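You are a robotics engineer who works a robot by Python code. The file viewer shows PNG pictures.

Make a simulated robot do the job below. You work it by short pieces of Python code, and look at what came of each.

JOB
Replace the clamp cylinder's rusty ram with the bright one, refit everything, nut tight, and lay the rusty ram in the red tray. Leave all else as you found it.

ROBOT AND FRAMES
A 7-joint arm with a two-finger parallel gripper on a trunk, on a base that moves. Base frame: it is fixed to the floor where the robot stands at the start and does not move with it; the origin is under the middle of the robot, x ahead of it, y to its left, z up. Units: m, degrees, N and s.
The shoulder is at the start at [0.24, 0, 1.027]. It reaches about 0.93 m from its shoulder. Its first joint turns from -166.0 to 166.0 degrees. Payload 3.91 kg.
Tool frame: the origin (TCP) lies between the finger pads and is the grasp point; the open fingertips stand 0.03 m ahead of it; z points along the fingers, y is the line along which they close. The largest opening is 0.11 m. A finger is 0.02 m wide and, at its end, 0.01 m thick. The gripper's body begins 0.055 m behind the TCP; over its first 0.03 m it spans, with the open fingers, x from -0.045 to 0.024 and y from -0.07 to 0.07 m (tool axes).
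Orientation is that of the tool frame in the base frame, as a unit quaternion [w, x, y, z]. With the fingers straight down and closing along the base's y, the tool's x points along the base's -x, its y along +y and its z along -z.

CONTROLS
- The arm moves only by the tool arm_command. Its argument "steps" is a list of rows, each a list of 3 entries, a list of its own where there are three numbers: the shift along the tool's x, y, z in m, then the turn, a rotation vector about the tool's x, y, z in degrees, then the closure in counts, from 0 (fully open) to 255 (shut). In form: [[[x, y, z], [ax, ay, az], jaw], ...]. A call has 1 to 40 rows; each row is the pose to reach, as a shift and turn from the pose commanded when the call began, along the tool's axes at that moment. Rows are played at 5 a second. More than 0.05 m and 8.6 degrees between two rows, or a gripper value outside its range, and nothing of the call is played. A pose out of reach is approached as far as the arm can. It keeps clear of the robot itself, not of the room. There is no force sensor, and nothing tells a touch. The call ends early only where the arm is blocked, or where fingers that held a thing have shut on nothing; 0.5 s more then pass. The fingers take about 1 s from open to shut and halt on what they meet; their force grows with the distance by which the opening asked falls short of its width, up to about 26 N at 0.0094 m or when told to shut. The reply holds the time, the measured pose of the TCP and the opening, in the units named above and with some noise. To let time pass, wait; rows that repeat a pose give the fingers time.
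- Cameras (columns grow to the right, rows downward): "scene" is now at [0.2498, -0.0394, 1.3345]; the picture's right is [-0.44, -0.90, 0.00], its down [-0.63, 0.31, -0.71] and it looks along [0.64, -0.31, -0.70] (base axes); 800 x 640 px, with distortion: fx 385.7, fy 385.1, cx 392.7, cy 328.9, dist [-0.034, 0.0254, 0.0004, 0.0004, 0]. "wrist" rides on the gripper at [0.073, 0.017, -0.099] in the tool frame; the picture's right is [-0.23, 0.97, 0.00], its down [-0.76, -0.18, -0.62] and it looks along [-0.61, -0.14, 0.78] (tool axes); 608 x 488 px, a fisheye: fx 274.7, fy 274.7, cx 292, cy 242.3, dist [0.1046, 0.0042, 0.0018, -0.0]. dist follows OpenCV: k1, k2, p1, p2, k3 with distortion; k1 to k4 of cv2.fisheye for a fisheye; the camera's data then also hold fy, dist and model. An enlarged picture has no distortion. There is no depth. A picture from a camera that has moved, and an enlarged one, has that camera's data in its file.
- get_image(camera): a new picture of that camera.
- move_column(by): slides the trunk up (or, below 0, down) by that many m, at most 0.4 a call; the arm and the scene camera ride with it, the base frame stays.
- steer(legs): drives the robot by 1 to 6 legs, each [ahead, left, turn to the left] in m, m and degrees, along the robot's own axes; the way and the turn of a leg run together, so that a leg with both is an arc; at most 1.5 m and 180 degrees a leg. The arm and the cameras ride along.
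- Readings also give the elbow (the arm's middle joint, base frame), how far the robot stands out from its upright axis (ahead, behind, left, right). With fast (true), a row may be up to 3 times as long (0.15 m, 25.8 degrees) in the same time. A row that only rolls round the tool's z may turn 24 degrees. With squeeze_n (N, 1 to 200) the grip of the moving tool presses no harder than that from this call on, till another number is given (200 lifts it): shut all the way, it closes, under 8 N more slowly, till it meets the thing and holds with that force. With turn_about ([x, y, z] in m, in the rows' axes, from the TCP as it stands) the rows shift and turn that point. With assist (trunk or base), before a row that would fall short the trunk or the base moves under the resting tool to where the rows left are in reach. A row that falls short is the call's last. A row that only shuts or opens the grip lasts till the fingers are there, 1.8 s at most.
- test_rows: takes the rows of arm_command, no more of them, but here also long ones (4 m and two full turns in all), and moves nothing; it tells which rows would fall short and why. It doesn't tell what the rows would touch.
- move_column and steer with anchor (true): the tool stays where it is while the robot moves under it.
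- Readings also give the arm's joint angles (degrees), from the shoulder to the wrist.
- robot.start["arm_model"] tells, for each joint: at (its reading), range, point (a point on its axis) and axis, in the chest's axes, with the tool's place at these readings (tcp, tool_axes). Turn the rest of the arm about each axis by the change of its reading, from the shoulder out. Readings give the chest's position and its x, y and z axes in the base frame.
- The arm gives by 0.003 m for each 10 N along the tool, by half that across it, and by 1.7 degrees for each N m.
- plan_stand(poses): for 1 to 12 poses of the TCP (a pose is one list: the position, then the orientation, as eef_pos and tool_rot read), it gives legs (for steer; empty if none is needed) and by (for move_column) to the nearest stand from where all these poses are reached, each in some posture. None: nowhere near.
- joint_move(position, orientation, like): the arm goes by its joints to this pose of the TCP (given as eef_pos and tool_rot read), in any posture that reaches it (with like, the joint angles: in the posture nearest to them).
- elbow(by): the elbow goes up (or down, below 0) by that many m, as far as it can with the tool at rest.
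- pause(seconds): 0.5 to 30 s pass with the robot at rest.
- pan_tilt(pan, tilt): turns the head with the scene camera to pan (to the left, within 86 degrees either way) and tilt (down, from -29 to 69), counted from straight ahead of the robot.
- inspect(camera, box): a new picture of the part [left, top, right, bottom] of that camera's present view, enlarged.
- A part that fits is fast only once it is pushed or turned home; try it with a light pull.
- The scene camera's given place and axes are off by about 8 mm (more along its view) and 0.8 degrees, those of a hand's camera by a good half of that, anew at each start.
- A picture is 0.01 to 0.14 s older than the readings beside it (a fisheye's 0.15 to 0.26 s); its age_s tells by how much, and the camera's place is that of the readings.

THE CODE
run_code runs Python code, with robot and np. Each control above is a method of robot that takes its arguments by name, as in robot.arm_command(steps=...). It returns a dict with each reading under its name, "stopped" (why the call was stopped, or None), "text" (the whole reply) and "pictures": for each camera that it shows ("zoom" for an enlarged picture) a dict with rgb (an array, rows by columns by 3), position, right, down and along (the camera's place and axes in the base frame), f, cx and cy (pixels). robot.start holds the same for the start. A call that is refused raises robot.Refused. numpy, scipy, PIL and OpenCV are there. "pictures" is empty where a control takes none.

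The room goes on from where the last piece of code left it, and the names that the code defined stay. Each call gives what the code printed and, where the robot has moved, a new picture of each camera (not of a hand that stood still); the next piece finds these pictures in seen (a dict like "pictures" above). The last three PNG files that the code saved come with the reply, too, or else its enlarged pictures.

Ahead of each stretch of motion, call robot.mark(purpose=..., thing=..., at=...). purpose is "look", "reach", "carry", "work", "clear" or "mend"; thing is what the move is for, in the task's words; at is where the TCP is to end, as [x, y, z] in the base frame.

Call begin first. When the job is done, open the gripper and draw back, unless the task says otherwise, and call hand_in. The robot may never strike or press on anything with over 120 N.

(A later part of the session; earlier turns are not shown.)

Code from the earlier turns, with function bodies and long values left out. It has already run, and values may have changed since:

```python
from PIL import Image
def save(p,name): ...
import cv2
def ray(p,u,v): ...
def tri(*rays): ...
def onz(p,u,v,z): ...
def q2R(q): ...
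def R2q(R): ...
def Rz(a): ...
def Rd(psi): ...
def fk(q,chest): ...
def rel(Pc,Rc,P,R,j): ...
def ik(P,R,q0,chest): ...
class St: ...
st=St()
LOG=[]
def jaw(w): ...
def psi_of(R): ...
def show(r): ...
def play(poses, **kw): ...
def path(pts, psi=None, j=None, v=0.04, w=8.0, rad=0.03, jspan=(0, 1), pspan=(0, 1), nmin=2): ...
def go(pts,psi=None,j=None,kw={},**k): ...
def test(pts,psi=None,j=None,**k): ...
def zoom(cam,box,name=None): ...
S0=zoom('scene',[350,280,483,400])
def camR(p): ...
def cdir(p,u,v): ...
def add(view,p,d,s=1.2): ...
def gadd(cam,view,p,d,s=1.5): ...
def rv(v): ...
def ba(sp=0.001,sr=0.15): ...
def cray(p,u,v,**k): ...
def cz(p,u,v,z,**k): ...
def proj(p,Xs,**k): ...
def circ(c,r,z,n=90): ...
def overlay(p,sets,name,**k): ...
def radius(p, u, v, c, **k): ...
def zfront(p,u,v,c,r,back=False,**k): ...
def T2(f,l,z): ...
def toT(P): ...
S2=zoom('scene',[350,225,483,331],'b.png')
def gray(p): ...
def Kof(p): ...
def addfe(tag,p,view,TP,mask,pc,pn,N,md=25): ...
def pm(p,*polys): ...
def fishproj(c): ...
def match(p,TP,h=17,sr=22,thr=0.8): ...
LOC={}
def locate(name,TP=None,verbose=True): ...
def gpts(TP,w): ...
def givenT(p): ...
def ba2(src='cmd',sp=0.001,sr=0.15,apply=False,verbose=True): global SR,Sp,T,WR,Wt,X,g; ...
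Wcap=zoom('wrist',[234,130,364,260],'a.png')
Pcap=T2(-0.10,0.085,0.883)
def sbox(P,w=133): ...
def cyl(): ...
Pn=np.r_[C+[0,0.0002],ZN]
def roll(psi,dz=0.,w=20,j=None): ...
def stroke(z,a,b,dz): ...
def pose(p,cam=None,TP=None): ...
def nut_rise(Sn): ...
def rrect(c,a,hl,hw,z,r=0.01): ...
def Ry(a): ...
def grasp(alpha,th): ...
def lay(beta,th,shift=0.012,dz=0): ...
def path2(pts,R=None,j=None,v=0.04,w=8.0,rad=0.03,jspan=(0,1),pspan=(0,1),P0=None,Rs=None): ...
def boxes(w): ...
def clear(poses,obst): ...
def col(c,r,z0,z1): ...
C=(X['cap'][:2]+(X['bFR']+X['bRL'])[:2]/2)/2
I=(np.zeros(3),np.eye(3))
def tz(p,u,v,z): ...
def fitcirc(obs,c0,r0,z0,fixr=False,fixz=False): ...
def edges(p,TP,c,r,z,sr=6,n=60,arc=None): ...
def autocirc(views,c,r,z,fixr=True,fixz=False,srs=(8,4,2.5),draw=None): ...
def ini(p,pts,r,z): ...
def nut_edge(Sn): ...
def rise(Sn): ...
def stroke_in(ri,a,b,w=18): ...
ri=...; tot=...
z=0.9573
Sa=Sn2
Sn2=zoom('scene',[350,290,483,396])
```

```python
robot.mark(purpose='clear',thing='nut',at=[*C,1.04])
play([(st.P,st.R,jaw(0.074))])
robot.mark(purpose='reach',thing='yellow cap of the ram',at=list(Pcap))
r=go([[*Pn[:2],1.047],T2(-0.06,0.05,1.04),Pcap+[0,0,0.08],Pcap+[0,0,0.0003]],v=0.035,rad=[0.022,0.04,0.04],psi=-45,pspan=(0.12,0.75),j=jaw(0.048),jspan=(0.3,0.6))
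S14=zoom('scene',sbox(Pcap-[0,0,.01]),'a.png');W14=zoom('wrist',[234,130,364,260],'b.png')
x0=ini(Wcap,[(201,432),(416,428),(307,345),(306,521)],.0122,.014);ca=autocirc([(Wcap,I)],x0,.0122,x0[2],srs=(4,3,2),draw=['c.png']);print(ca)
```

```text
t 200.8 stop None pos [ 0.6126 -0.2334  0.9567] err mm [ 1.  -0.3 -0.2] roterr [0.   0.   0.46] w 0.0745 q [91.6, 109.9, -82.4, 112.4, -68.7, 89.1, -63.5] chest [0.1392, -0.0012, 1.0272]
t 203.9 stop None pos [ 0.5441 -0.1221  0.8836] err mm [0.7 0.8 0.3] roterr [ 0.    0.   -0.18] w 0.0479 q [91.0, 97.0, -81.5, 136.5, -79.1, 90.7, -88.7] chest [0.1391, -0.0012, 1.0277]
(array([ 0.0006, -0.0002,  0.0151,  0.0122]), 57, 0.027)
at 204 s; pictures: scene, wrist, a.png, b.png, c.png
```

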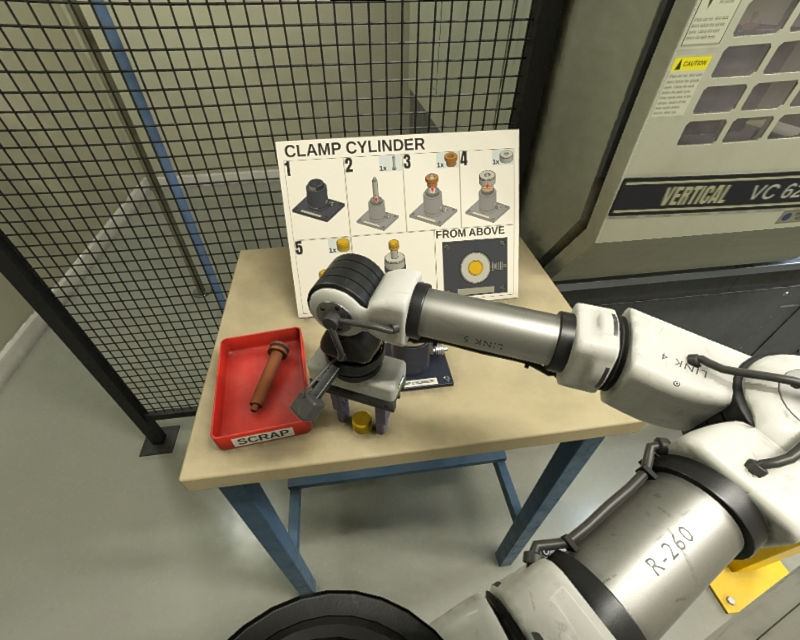

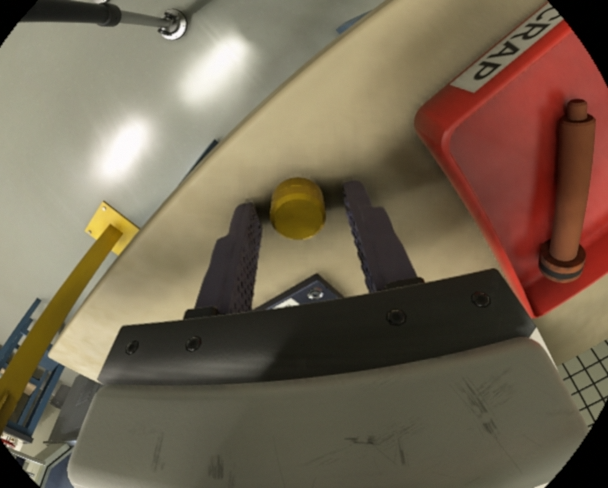

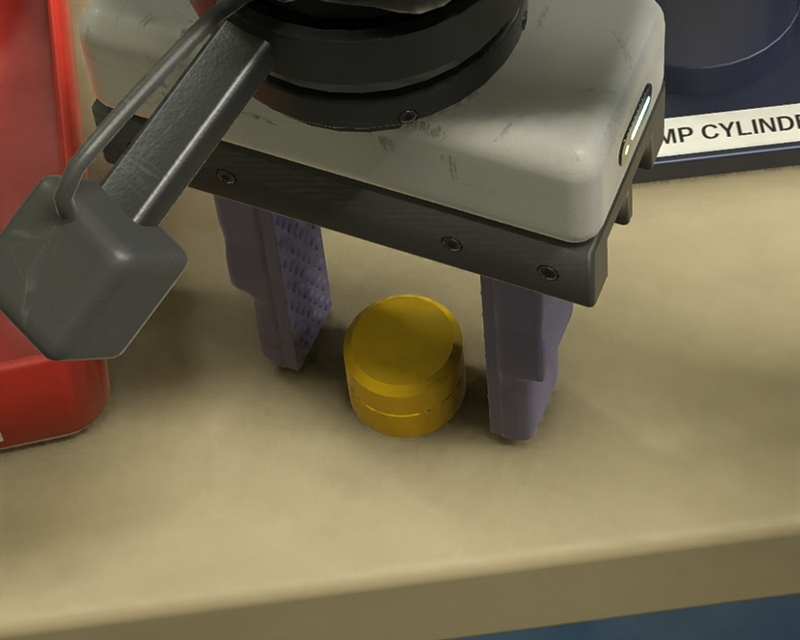

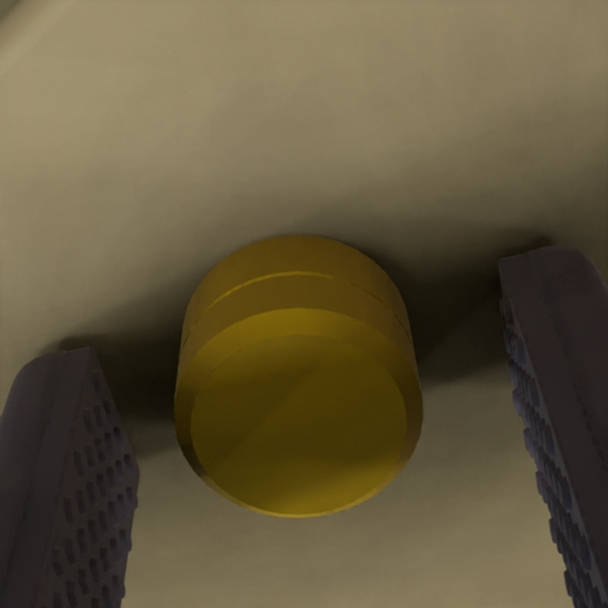

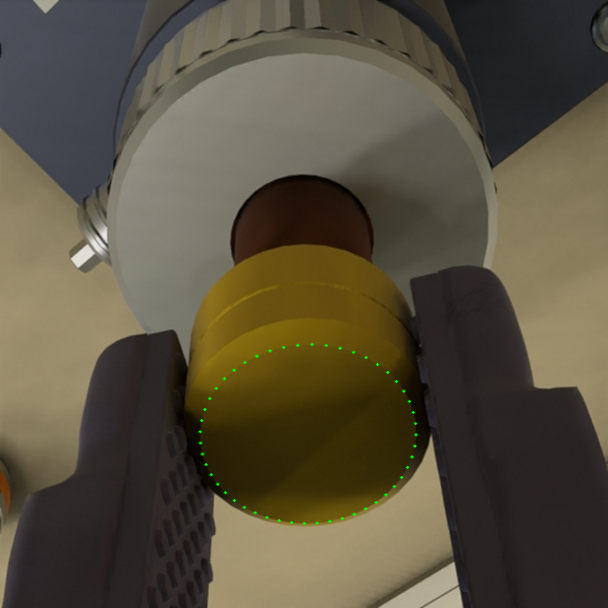

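```python
P_=st.P+st.R@np.array([0.0005,-0.001,0.0003])
r=play([(P_,st.R,jaw(0.038)),(P_,st.R,255)])
Wc1=zoom('wrist',[234,130,364,260],'c.png');cb=autocirc([(Wc1,I)],ca[0],.0122,ca[0][2],srs=(8,4,2));print(cb)
robot.mark(purpose='carry',thing='yellow cap of the ram',at=[*C,1.014])
Ph=np.r_[C+[0.0003,-0.0004],1.029]
if 0.025<r['width']<0.03:
    poses,_=path([P_+[0,0,0.10],T2(-0.055,0.047,1.052),[*Ph[:2],1.052],Ph+[0,0,0.001]],v=0.03,rad=[0.04,0.04,0.015])
    r=play(poses+[(Ph,st.R,255)])
    Sc2=zoom('scene',[350,240,483,346],'a.png');Wc2=zoom('wrist',[234,130,364,260],'b.png');Tc2=locate('cap hover')
    cb=autocirc([(Wc2,I)],cb[0],.0122,cb[0][2],srs=(4,3,2));print(cb)
    T0_=LOC['cap grip']['T']
    print('cap now',Tc2[0]+Tc2[1]@cb[0][:3],'when seated',T0_[0]+T0_[1]@ca[0][:3])
```

```text
t 204.6 stop None pos [ 0.541  -0.1224  0.8821] err mm [-1.3  0.8 -0.9] roterr [ 0.    0.   -0.18] w 0.0269 q [91.3, 97.0, -81.5, 136.6, -79.2, 90.7, -88.9] chest [0.1391, -0.0012, 1.0277]
(array([ 0.0012, -0.0004,  0.0155,  0.0122]), 59, 0.028)
t 207.4 stop None pos [ 0.6121 -0.234   1.0296] err mm [ 0.5 -0.3  0.6] roterr [ 0.    0.   -0.18] w 0.0269 q [89.3, 107.1, -71.1, 107.0, -67.7, 102.1, -111.9] chest [0.14, 0.001, 1.0284]
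cap hover n 39 / 39 {'p': 12, 'b': 3, 'l': 19, 'r': 5, 't': 0} rms 0.2 dP mm [ 0.81 -0.91  2.01] dR [ 0.05 -0.15 -0.15] sd [0.32 0.14 0.3 ] | given [-1.1  2.4 -3.1] [-0.01  0.04 -0.07]
(array([ 0.0012, -0.0003,  0.0155,  0.0122]), 55, 0.027)
cap now [ 0.6114 -0.234   1.0155] when seated [ 0.6119 -0.2346  0.9997]
at 207 s; pictures: scene, wrist, c.png, a.png, b.png
```

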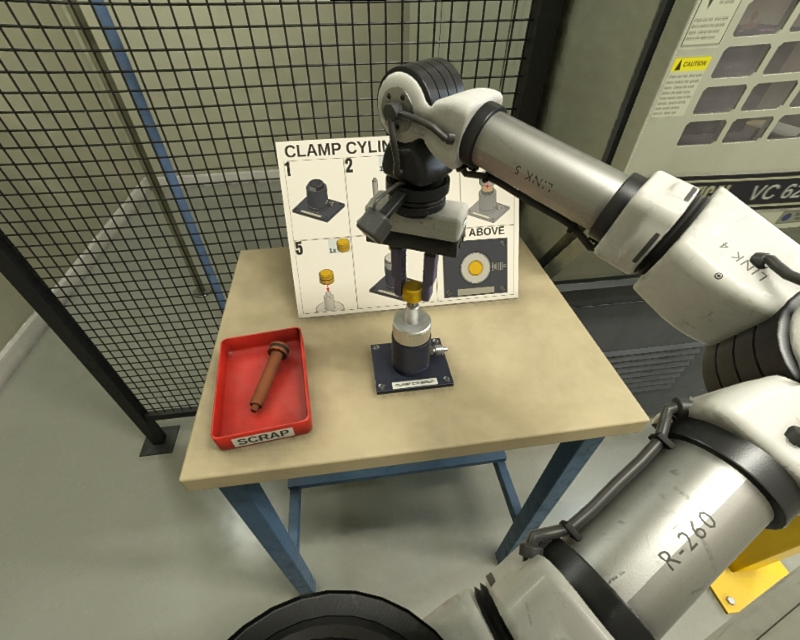

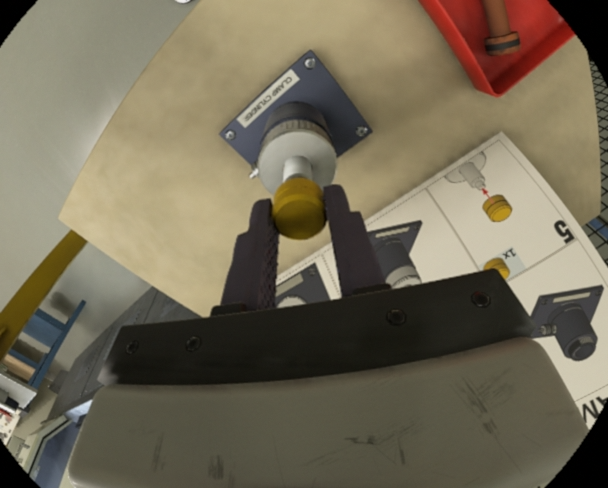

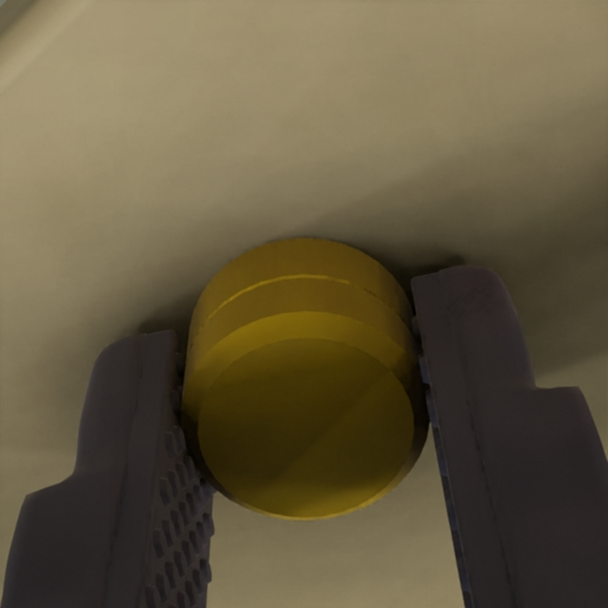

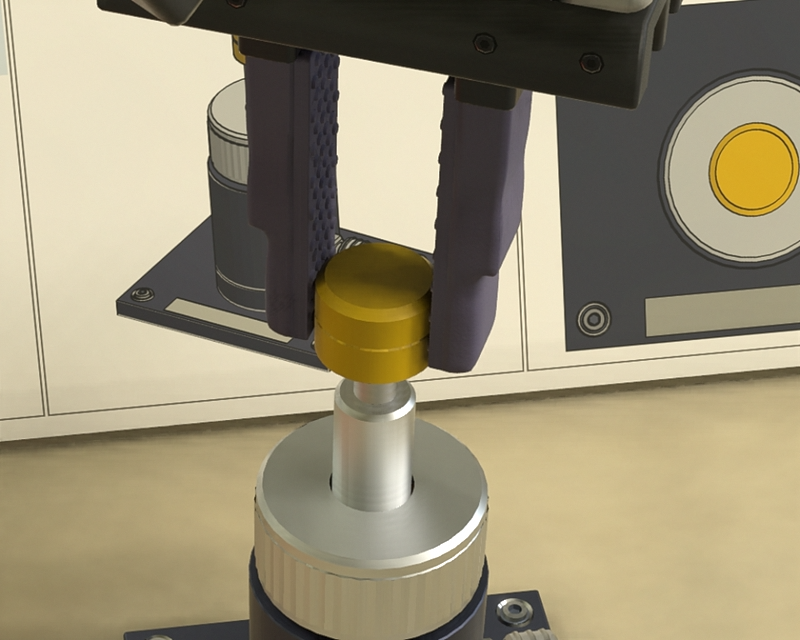

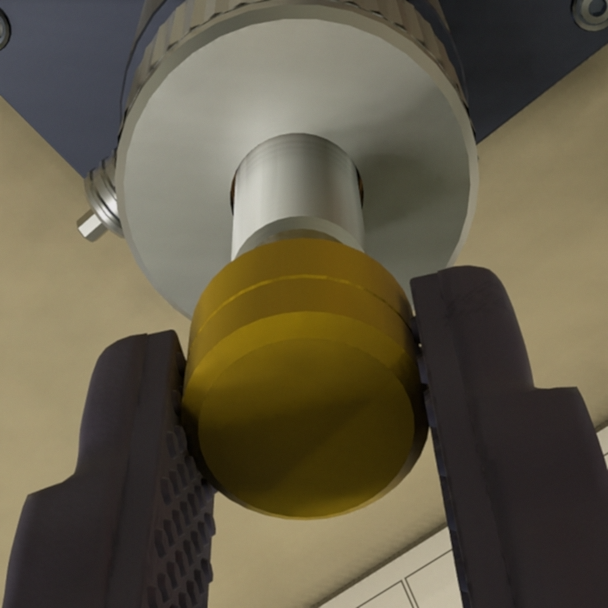

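```python
robot.mark(purpose='work',thing='yellow cap of the ram',at=[*C,1.015])
Pe=st.P[:2]+[0.0004,-0.0005]
r=go([[*Pe,1.0265],[*Pe,1.013]],v=0.004,rad=0.001)
def capnow(n=None):
    W=zoom('wrist',[234,130,364,260],n);Tx=locate('x',verbose=False);LOC.pop('x');c=autocirc([(W,I)],cb[0],.0122,cb[0][2],srs=(8,4,2))
    print('hand',Tx[0],'cap in hand',c,'cap',Tx[0]+Tx[1]@c[0][:3]);return Tx[0]+Tx[1]@c[0][:3]
c=capnow()
if c[2]<1.003:
    r=go([[*Pe,1.009]],v=0.003);c=capnow('b.png')
Sc3=zoom('scene',[350,240,483,346],'a.png')
```

```text
t 209.0 stop None pos [ 0.6117 -0.2349  1.0143] err mm [-0.3 -0.7  1.3] roterr [-0.03 -0.36 -0.18] w 0.0269 q [89.7, 106.0, -72.1, 108.4, -69.1, 100.8, -111.5] chest [0.1401, 0.001, 1.0285]
hand [ 0.6124 -0.2348  1.015 ] cap in hand (array([ 0.0012, -0.0003,  0.0156,  0.0122]), 54, 0.024) cap [ 0.6114 -0.2342  0.9994]
t 209.6 stop None pos [ 0.6116 -0.235   1.0142] err mm [-0.4 -0.8  5.2] roterr [-0.18 -0.42 -0.43] w 0.0269 q [89.7, 105.9, -72.1, 108.4, -69.2, 100.8, -111.5] chest [0.1397, 0.0012, 1.0286]
hand [ 0.6122 -0.2349  1.015 ] cap in hand (array([ 0.0012, -0.0003,  0.0155,  0.0122]), 54, 0.027) cap [ 0.6112 -0.2343  0.9994]
at 210 s; pictures: scene, wrist, b.png, a.png
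```

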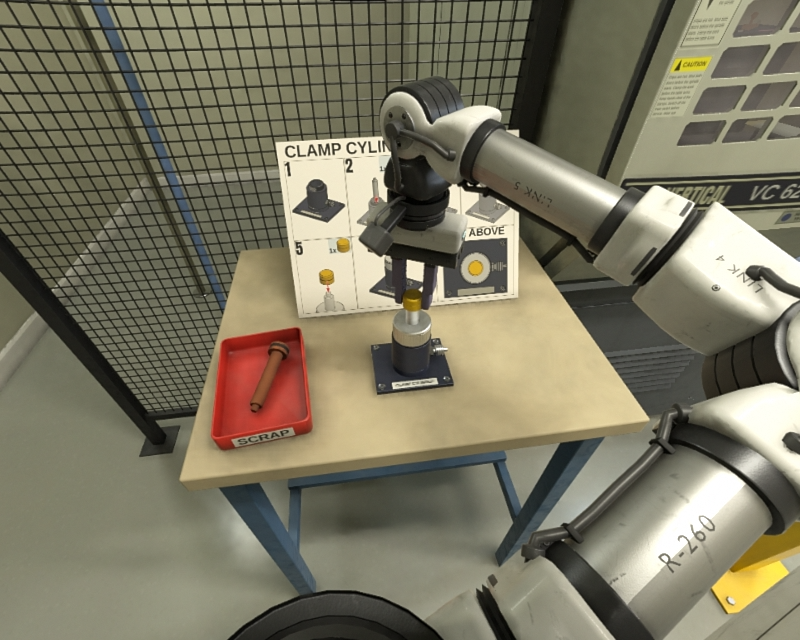

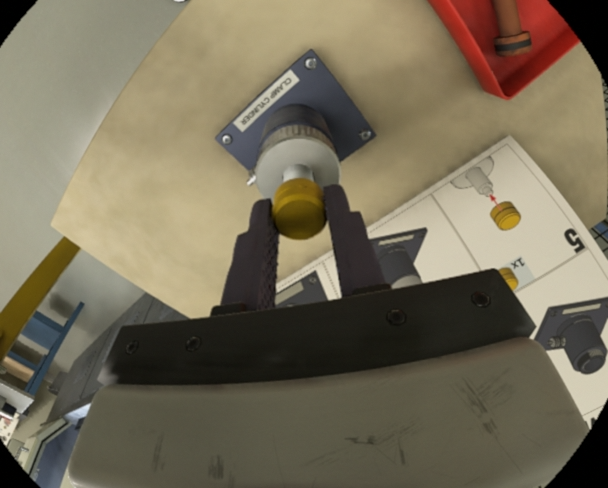

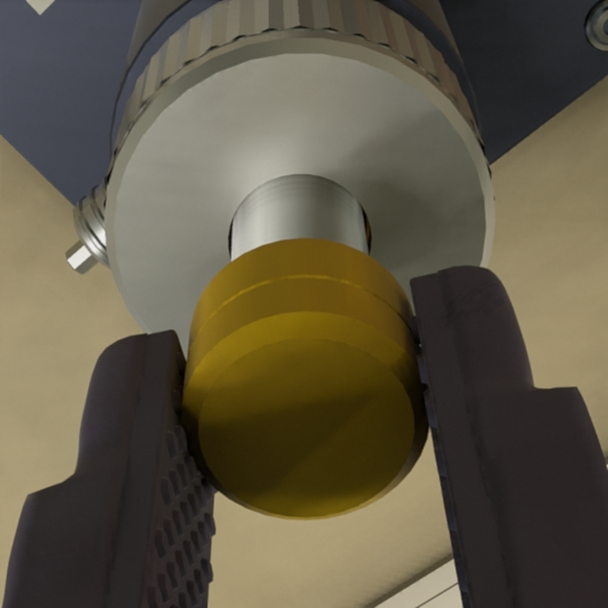

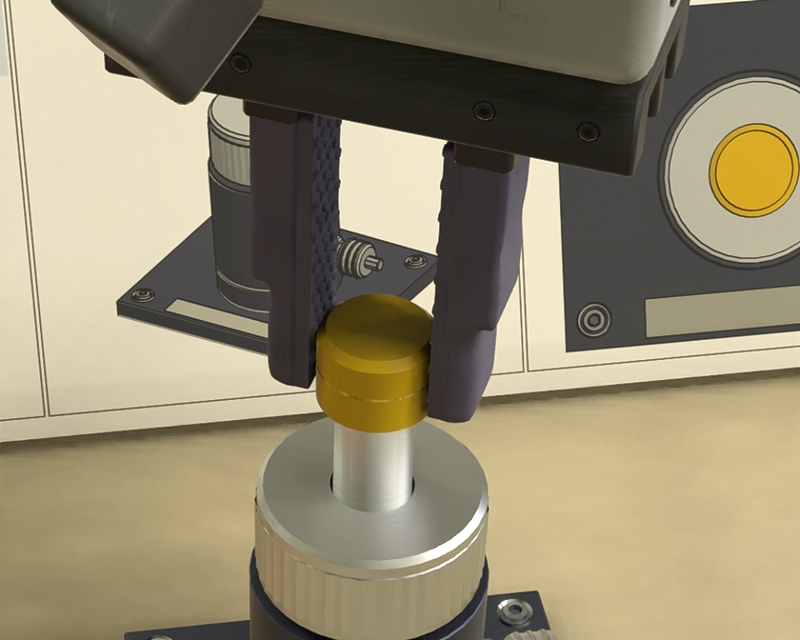

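```python
r=play([(np.r_[Pe,1.013],st.R,255),(np.r_[Pe,1.0155],st.R,255),(np.r_[Pe,1.0163],st.R,255)])
c=capnow('b.png');Sc4=zoom('scene',[350,240,483,346],'a.png')
def shift(A,Bq,box,m=12):
    l,t,r_,b=box;M=cv2.matchTemplate(gray(Bq)[t-m:b+m,l-m:r_+m],gray(A)[t:b,l:r_],cv2.TM_CCOEFF_NORMED);_,mx,_,(a,c)=cv2.minMaxLoc(M)
    return round(float(a-m+(M[c,a-1]-M[c,a+1])/(2*(M[c,a-1]-2*mx+M[c,a+1]))),2),round(float(c-m+(M[c-1,a]-M[c+1,a])/(2*(M[c-1,a]-2*mx+M[c+1,a]))),2),round(mx,2)
print('cap',shift(Sc3,Sc4,(330,385,420,440)),'nut',shift(Sc3,Sc4,(280,530,460,600)))
```

```text
t 210.4 stop None pos [ 0.6118 -0.234   1.0159] err mm [-0.2  0.2 -0.4] roterr [-0.13 -0.32 -0.39] w 0.0269 q [89.6, 106.1, -72.0, 108.2, -68.9, 101.1, -111.4] chest [0.1402, 0.0009, 1.0282]
hand [ 0.6123 -0.2348  1.0153] cap in hand (array([ 0.0012, -0.0003,  0.0155,  0.0122]), 54, 0.02) cap [ 0.6113 -0.2342  0.9997]
cap (-0.83, -5.0, 0.99) nut (-0.31, -1.11, 0.99)
at 210 s; pictures: scene, wrist, b.png, a.png
```

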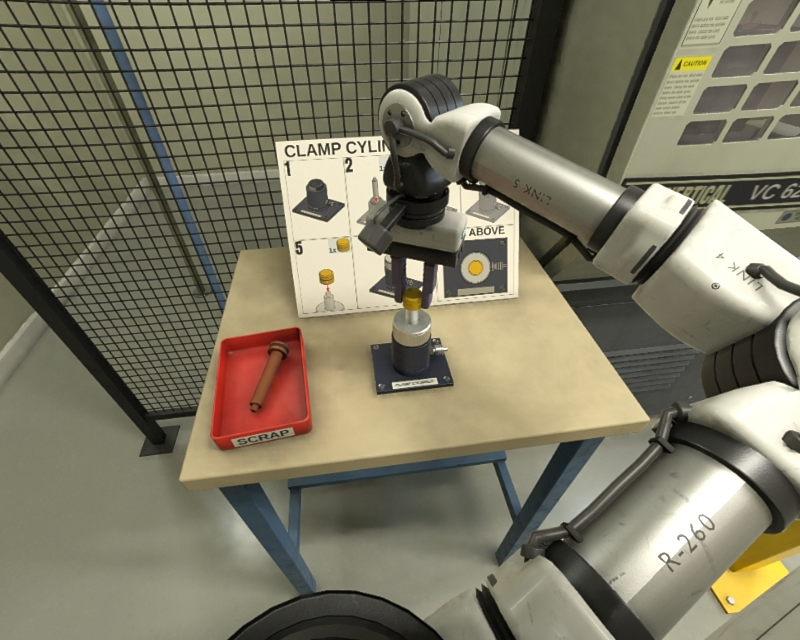

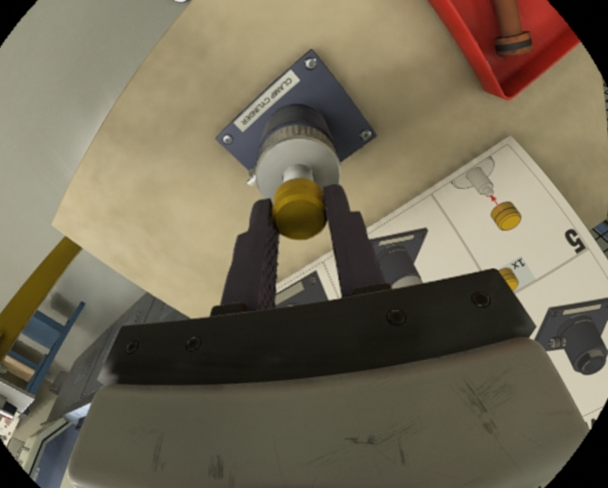

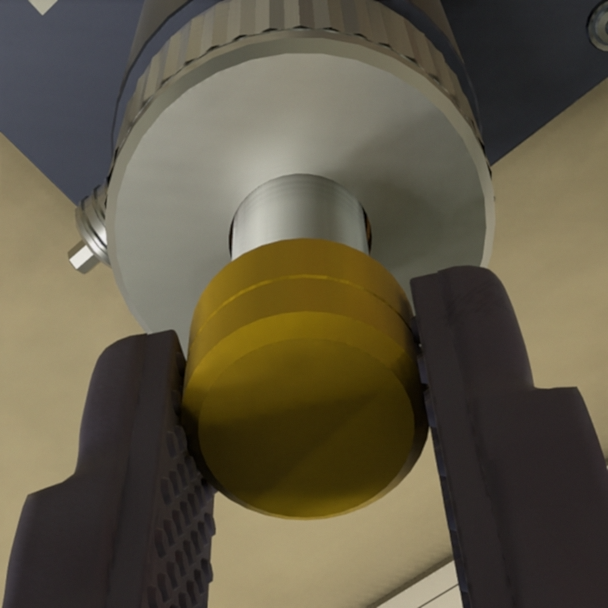

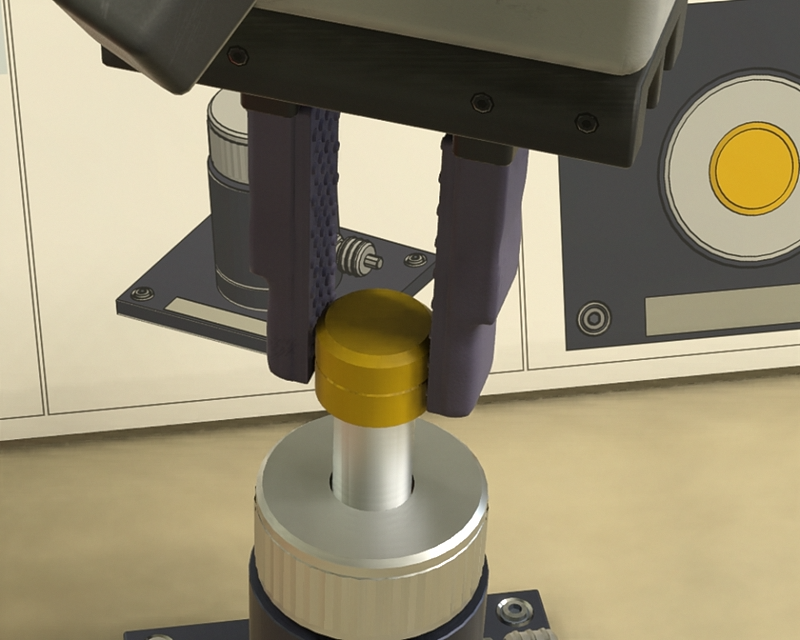

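```python
def rewarp(A,Bq):
    H=Kof(Bq)@np.linalg.inv(Kof(A));return dict(Bq,rgb=cv2.warpPerspective(A['rgb'],H,Bq['rgb'].shape[1::-1],flags=cv2.INTER_CUBIC))
for nm,A in(('S0',S0),('S2',S2)):
    Aw=rewarp(A,Sc3)
    for n2,Bq in(('pressed',Sc3),('pulled',Sc4)):
        print(nm,n2,'groove',shift(Aw,Bq,(335,385,415,412),10),'nut',shift(Aw,Bq,(280,530,460,600)))
def rowedge(p,y0,y1,x0=365,x1=385):
    im=p['rgb'].astype(np.float32)[y0:y1,x0:x1].mean(1);dG=np.linalg.norm(np.diff(im,axis=0),axis=1);k=dG.argmax();w=dG[k-2:k+3];return y0+k-2+(w*np.arange(5)).sum()/w.sum()
for n,p in(('S0',rewarp(S0,Sc3)),('S2',rewarp(S2,Sc3)),('pressed',Sc3),('pulled',Sc4)):
    print(n,rowedge(p,280,305).round(2),rowedge(p,418,445).round(2))
Image.fromarray(np.hstack([p['rgb'][270:620,250:500] for p in (rewarp(S2,Sc3),Sc3,Sc4)])).resize((1500,700),Image.BICUBIC).save('a.png')
for i in (2,3): print(LOG[i][2]['text'])
```

```text
S0 pressed groove (-4.12, 5.45, 0.85) nut (0.9, 1.95, 0.82)
S0 pulled groove (-5.34, -0.04, 0.88) nut (0.56, 0.83, 0.81)
S2 pressed groove (3.87, 4.37, 0.76) nut (-11.55, 11.21, 0.36)
S2 pulled groove (2.53, -0.58, 0.79) nut (-11.55, 9.83, 0.37)
S0 288.17 427.15
S2 288.91 427.85
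pressed 293.19 431.65
pulled 287.89 426.71
clock: 5.8
eef_pos: [0.6125, -0.2349, 1.0152]
tool_rot: [0.002, 0.383, 0.924, -0.003]
width: 0.0272
joint angles: [89.4, 105.9, -72.1, 108.2, -69.2, 101.3, -111.6]
elbow: [0.2776, -0.3431, 1.1347]
joints allow a turn about the tool's z of: [50.0, -60.0]
trunk travel left (down, up): [-0.542, 0.14]
robot x, y, heading: [0.0005, -0.0012, -0.0]
stands out: [0.669, 0.34, 0.34, 0.414]
chest position: [0.1403, -0.0002, 1.0277]
chest axes: [[1.0, 0.0, 0.0], [0.0, 1.0, 0.0], [0.0, 0.0, 1.0]]
head pan, tilt: [-26.3, 44.7]
clock: 7.3
eef_pos: [0.6118, -0.2344, 1.0425]
tool_rot: [0.002, 0.383, 0.924, -0.003]
width: 0.0272
joint angles: [88.9, 108.0, -69.6, 105.5, -66.9, 103.8, -112.3]
elbow: [0.2798, -0.3395, 1.1479]
joints allow a turn about the tool's z of: [30.0, -60.0]
trunk travel left (down, up): [-0.542, 0.14]
robot x, y, heading: [0.0005, -0.0012, -0.0]
stands out: [0.668, 0.34, 0.34, 0.41]
chest position: [0.1403, -0.0002, 1.0277]
chest axes: [[1.0, 0.0, 0.0], [0.0, 1.0, 0.0], [0.0, 0.0, 1.0]]
head pan, tilt: [-26.3, 44.7]
at 210 s; pictures: a.png
```

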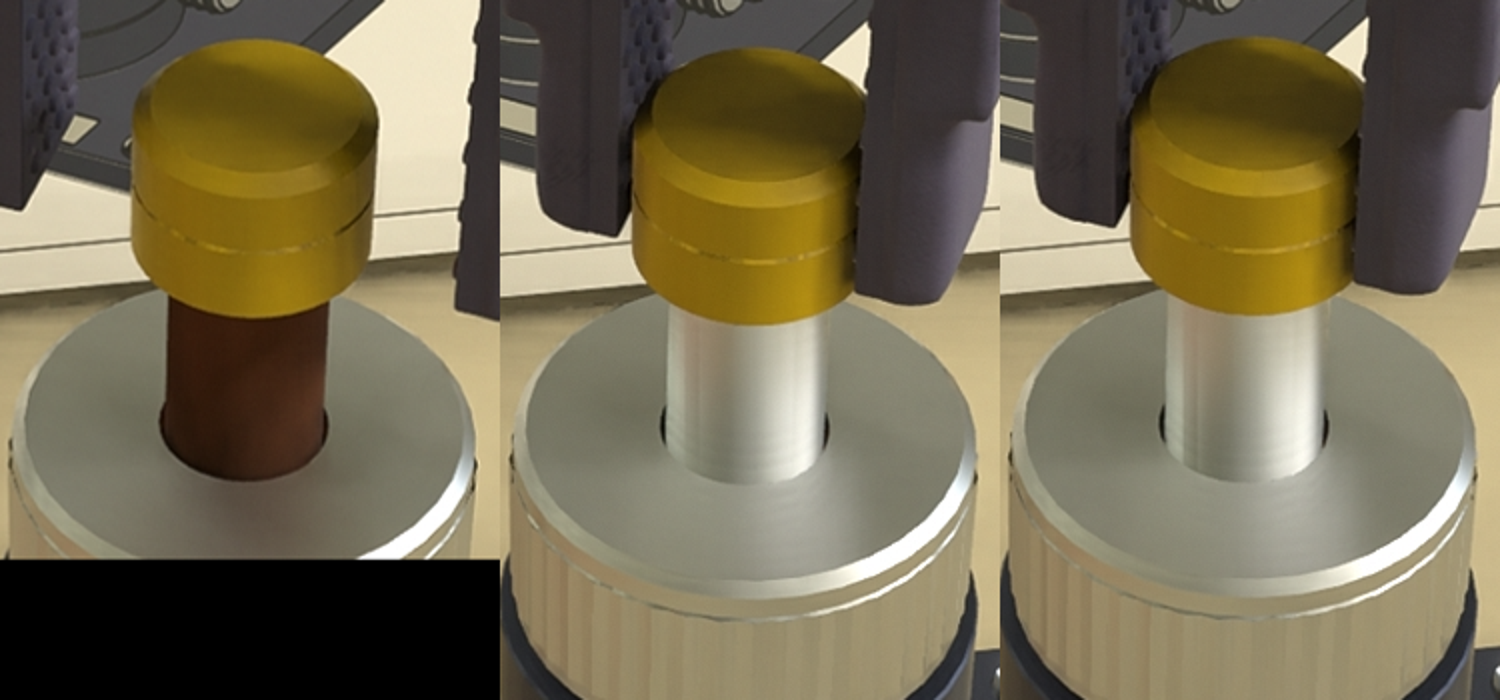

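```python
r=play([(np.r_[Pe,1.0173],st.R,255),(np.r_[Pe,1.0178],st.R,255)])
c=capnow('b.png');Sc5=zoom('scene',[350,240,483,346],'a.png')
print('cap',shift(Sc4,Sc5,(330,385,420,440)),'nut',shift(Sc4,Sc5,(280,530,460,600)))
```

```text
t 211.1 stop None pos [ 0.6123 -0.2344  1.0157] err mm [ 0.3 -0.2 -2.1] roterr [-0.13 -0.32 -0.39] w 0.0269 q [89.6, 106.1, -71.9, 108.2, -68.9, 101.1, -111.5] chest [0.1402, 0.0009, 1.0283]
hand [ 0.6121 -0.2347  1.0169] cap in hand (array([ 0.0012, -0.0003,  0.0155,  0.0122]), 52, 0.025) cap [ 0.6111 -0.2341  1.0014]
cap (0.32, -1.43, 0.99) nut (-0.79, 0.99, 0.99)
at 211 s; pictures: scene, wrist, b.png, a.png
```

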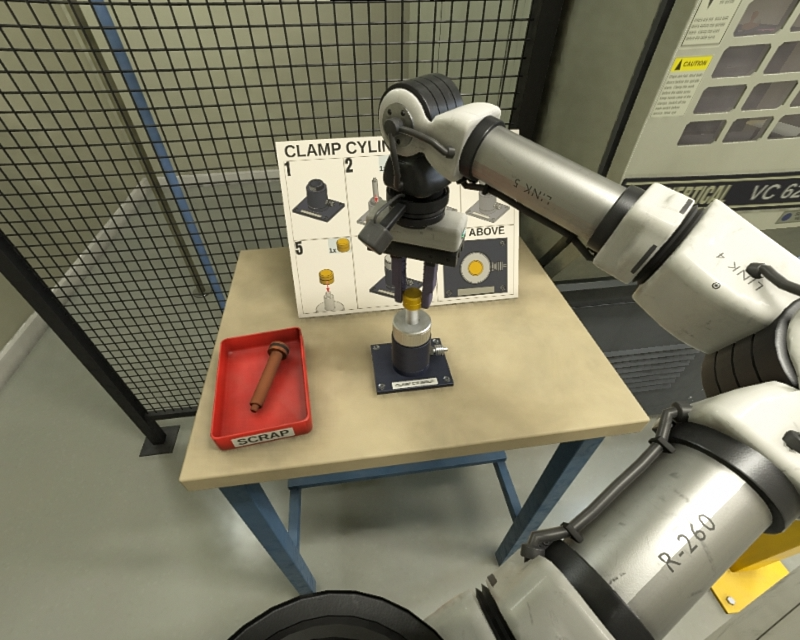

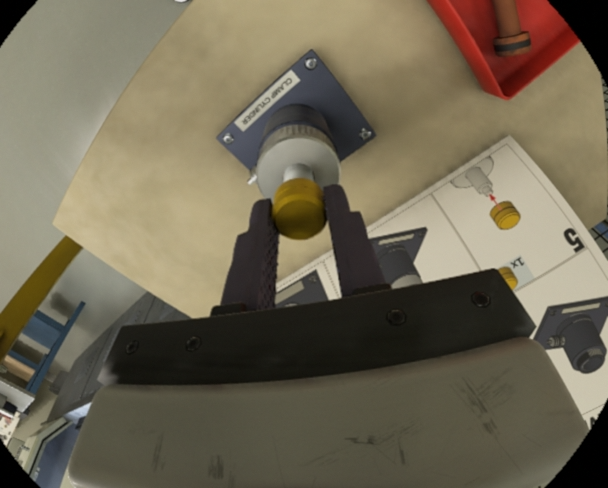

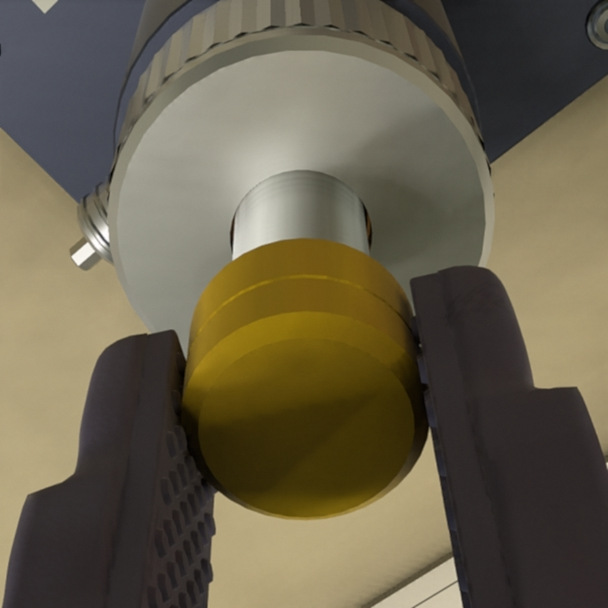

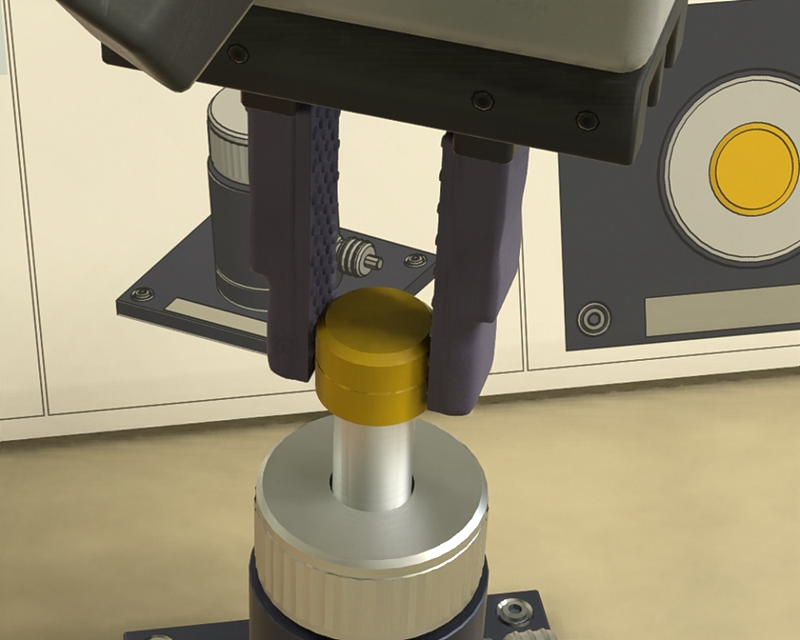

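```python
def hp(G): return cv2.GaussianBlur(G,(0,0),sigmaX=3,sigmaY=0.6)-cv2.GaussianBlur(G,(0,0),sigmaX=3,sigmaY=4)
ims=[hp(gray(p))[420:520,325:425] for p in (Sc2,Sc3,Sc4,Sc5)]
Image.fromarray(np.clip(128+np.hstack(ims)*25,0,255).astype(np.uint8)).resize((1600,400),Image.BICUBIC).save('a.png')
for n,p in(('hover',Sc2),('pressed',Sc3),('neutral',Sc4),('pulled',Sc5)):
    M=cv2.matchTemplate(hp(gray(p))[450:505,345:400],hp(gray(Sc3))[460:495,345:400],cv2.TM_CCOEFF_NORMED)[:,0];print(n,M.argmax()-10,M.round(2))
Wz=zoom('wrist',[249,125,351,227]);Image.fromarray(np.clip(128+hp(gray(Wz))*25,0,255).astype(np.uint8)).save('b.png')
```

```text
hover 0 [ 0.15  0.27  0.28  0.14 -0.08 -0.31 -0.38 -0.12  0.34  0.74  0.76  0.35
 -0.24 -0.57 -0.45  0.03  0.48  0.6   0.35 -0.03 -0.26]
pressed 0 [ 0.07  0.19  0.28  0.23  0.04 -0.25 -0.48 -0.4   0.04  0.65  1.    0.68
  0.06 -0.47 -0.61 -0.3   0.21  0.56  0.53  0.22 -0.11]
neutral -1 [ 0.17  0.17  0.09 -0.11 -0.3  -0.32 -0.09  0.29  0.62  0.69  0.42 -0.08
 -0.46 -0.47 -0.07  0.41  0.58  0.39  0.08 -0.16 -0.21]
pulled -1 [ 0.12  0.13  0.16  0.09 -0.11 -0.32 -0.34 -0.08  0.38  0.73  0.68  0.25
 -0.29 -0.54 -0.32  0.14  0.49  0.53  0.28 -0.02 -0.17]
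at 211 s; pictures: a.png, b.png
```

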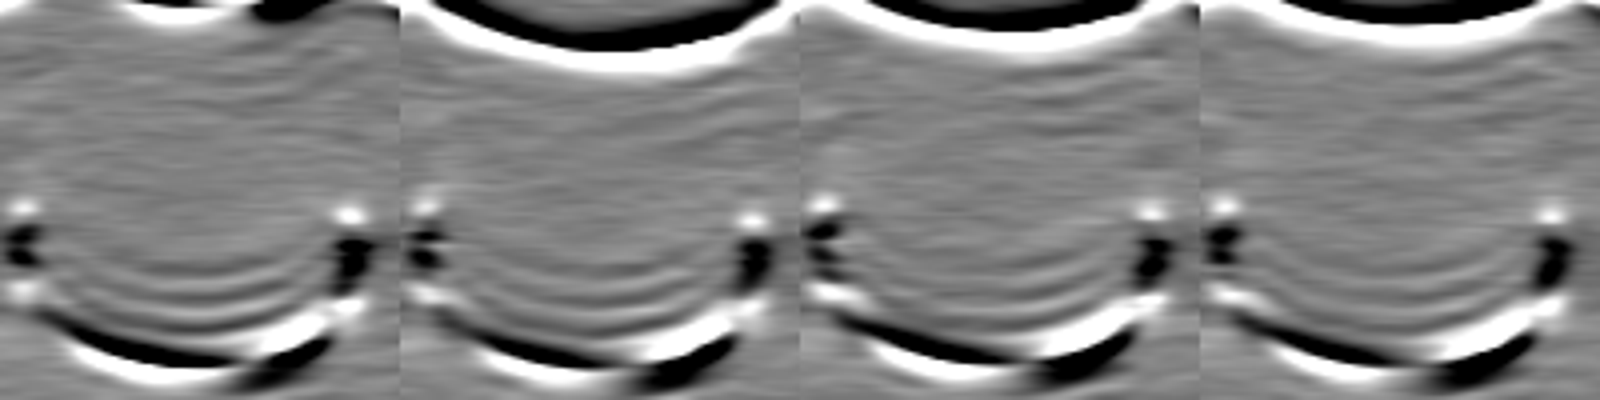

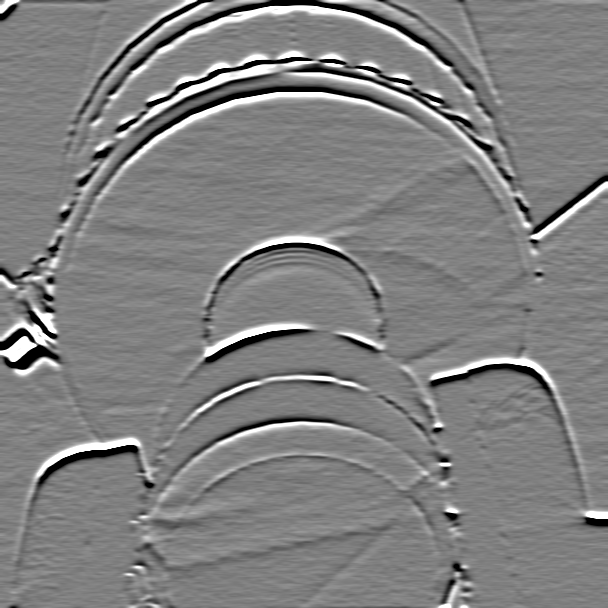

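```python
r=go([np.r_[Pe,1.0235]],v=0.003)
c=capnow('b.png');Sc6=zoom('scene',[350,240,483,346],'a.png')
```

```text
t 211.9 stop None pos [ 0.6108 -0.2344  1.0215] err mm [-1.2 -0.2 -2. ] roterr [-0.19 -0.17 -0.28] w 0.0269 q [89.5, 106.5, -71.4, 107.7, -68.3, 101.7, -111.6] chest [0.1399, 0.0011, 1.0284]
hand [ 0.6117 -0.2346  1.0225] cap in hand (array([ 0.0012, -0.0003,  0.0155,  0.0122]), 52, 0.018) cap [ 0.6107 -0.234   1.0069]
at 212 s; pictures: scene, wrist, b.png, a.png
```

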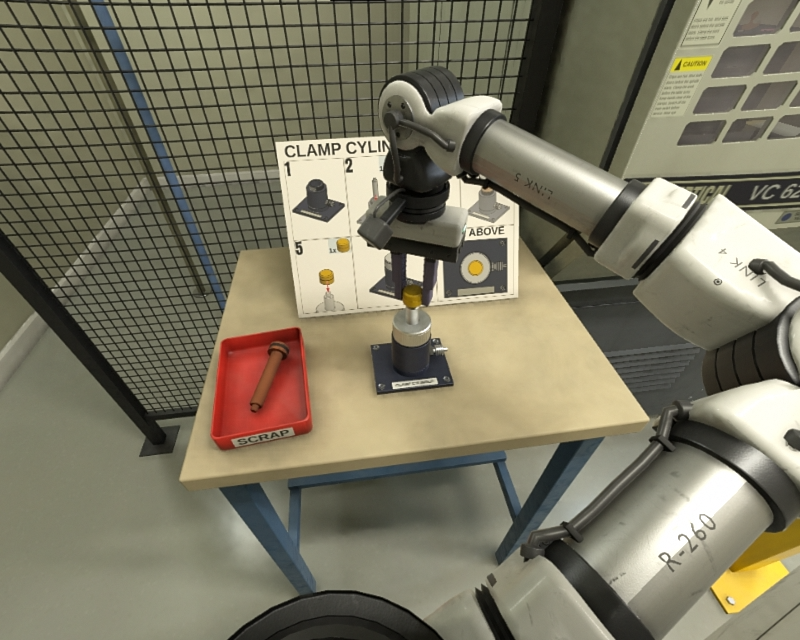

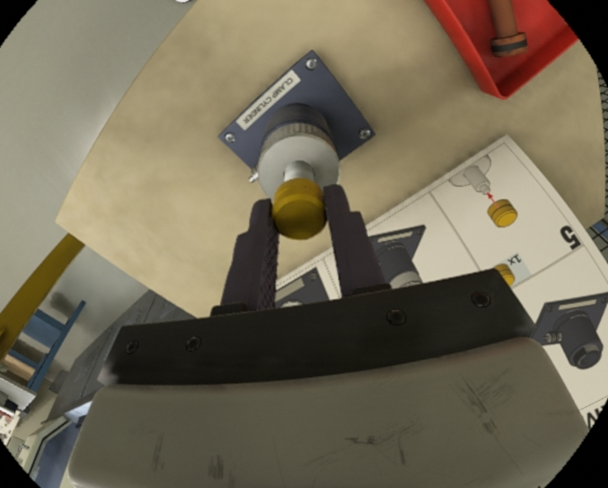

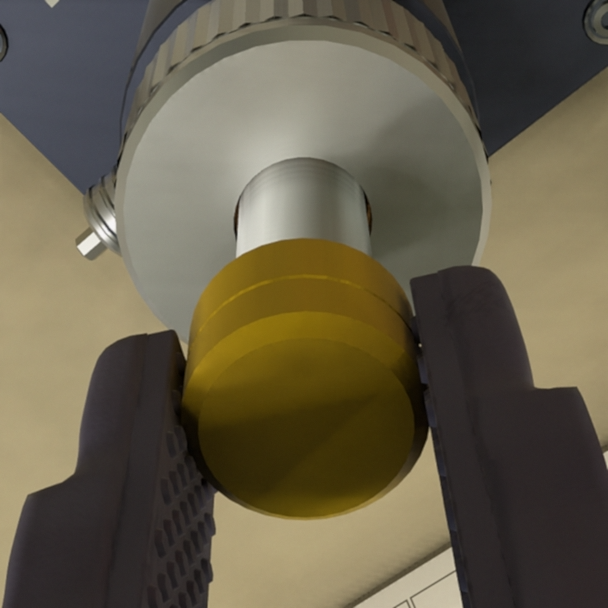

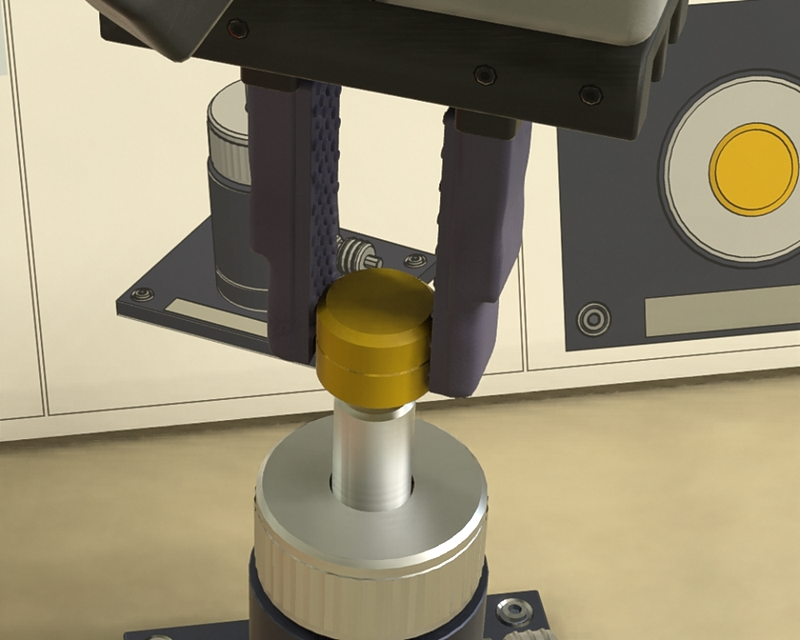

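```python
Pe=Pe+[0.0007,-0.0004]
zs=[1.027,1.030,1.030,1.027,1.023,1.019,1.015,1.012,1.009,1.007,1.007]
r=play([(np.r_[Pe,z],st.R,255) for z in zs])
c0=capnow('c.png');Sc7=zoom('scene',[350,240,483,346])
print('vs first press: cap',shift(Sc3,Sc7,(330,385,420,440)),'nut',shift(Sc3,Sc7,(280,530,460,600)))
Th=locate('x',verbose=False);LOC.pop('x');zs0=Th[0][2]
r=play([(np.r_[Pe,z],st.R,255) for z in (1.011,zs0,zs0+0.002,zs0+0.0025)])
c1=capnow('b.png');Sc8=zoom('scene',[350,240,483,346],'a.png')
print('pull: cap',shift(Sc7,Sc8,(330,385,420,440)),'nut',shift(Sc7,Sc8,(280,530,460,600)))
```

```text
t 214.3 stop None pos [ 0.6115 -0.2348  1.0139] err mm [-1.2 -0.2  6.9] roterr [-0.22 -0.53 -0.03] w 0.0269 q [89.5, 105.7, -72.1, 108.4, -69.4, 101.0, -111.4] chest [0.1397, 0.0007, 1.0284]
hand [ 0.6119 -0.2348  1.015 ] cap in hand (array([ 0.0012, -0.0003,  0.0155,  0.0122]), 55, 0.021) cap [ 0.6109 -0.2342  0.9995]
vs first press: cap (-1.25, 0.97, 0.99) nut (-0.76, 0.17, 0.99)
t 215.5 stop None pos [ 0.6118 -0.2345  1.0165] err mm [-0.9  0.1 -1. ] roterr [-0.04 -0.11 -0.18] w 0.0269 q [89.4, 106.0, -71.8, 108.0, -68.9, 101.5, -111.5] chest [0.1396, -0.0017, 1.0283]
hand [ 0.6124 -0.2349  1.0171] cap in hand (array([ 0.0012, -0.0003,  0.0155,  0.0122]), 51, 0.018) cap [ 0.6113 -0.2343  1.0016]
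pull: cap (1.08, -10.25, 0.96) nut (0.9, -1.02, 0.99)
at 216 s; pictures: scene, wrist, c.png, b.png, a.png
```

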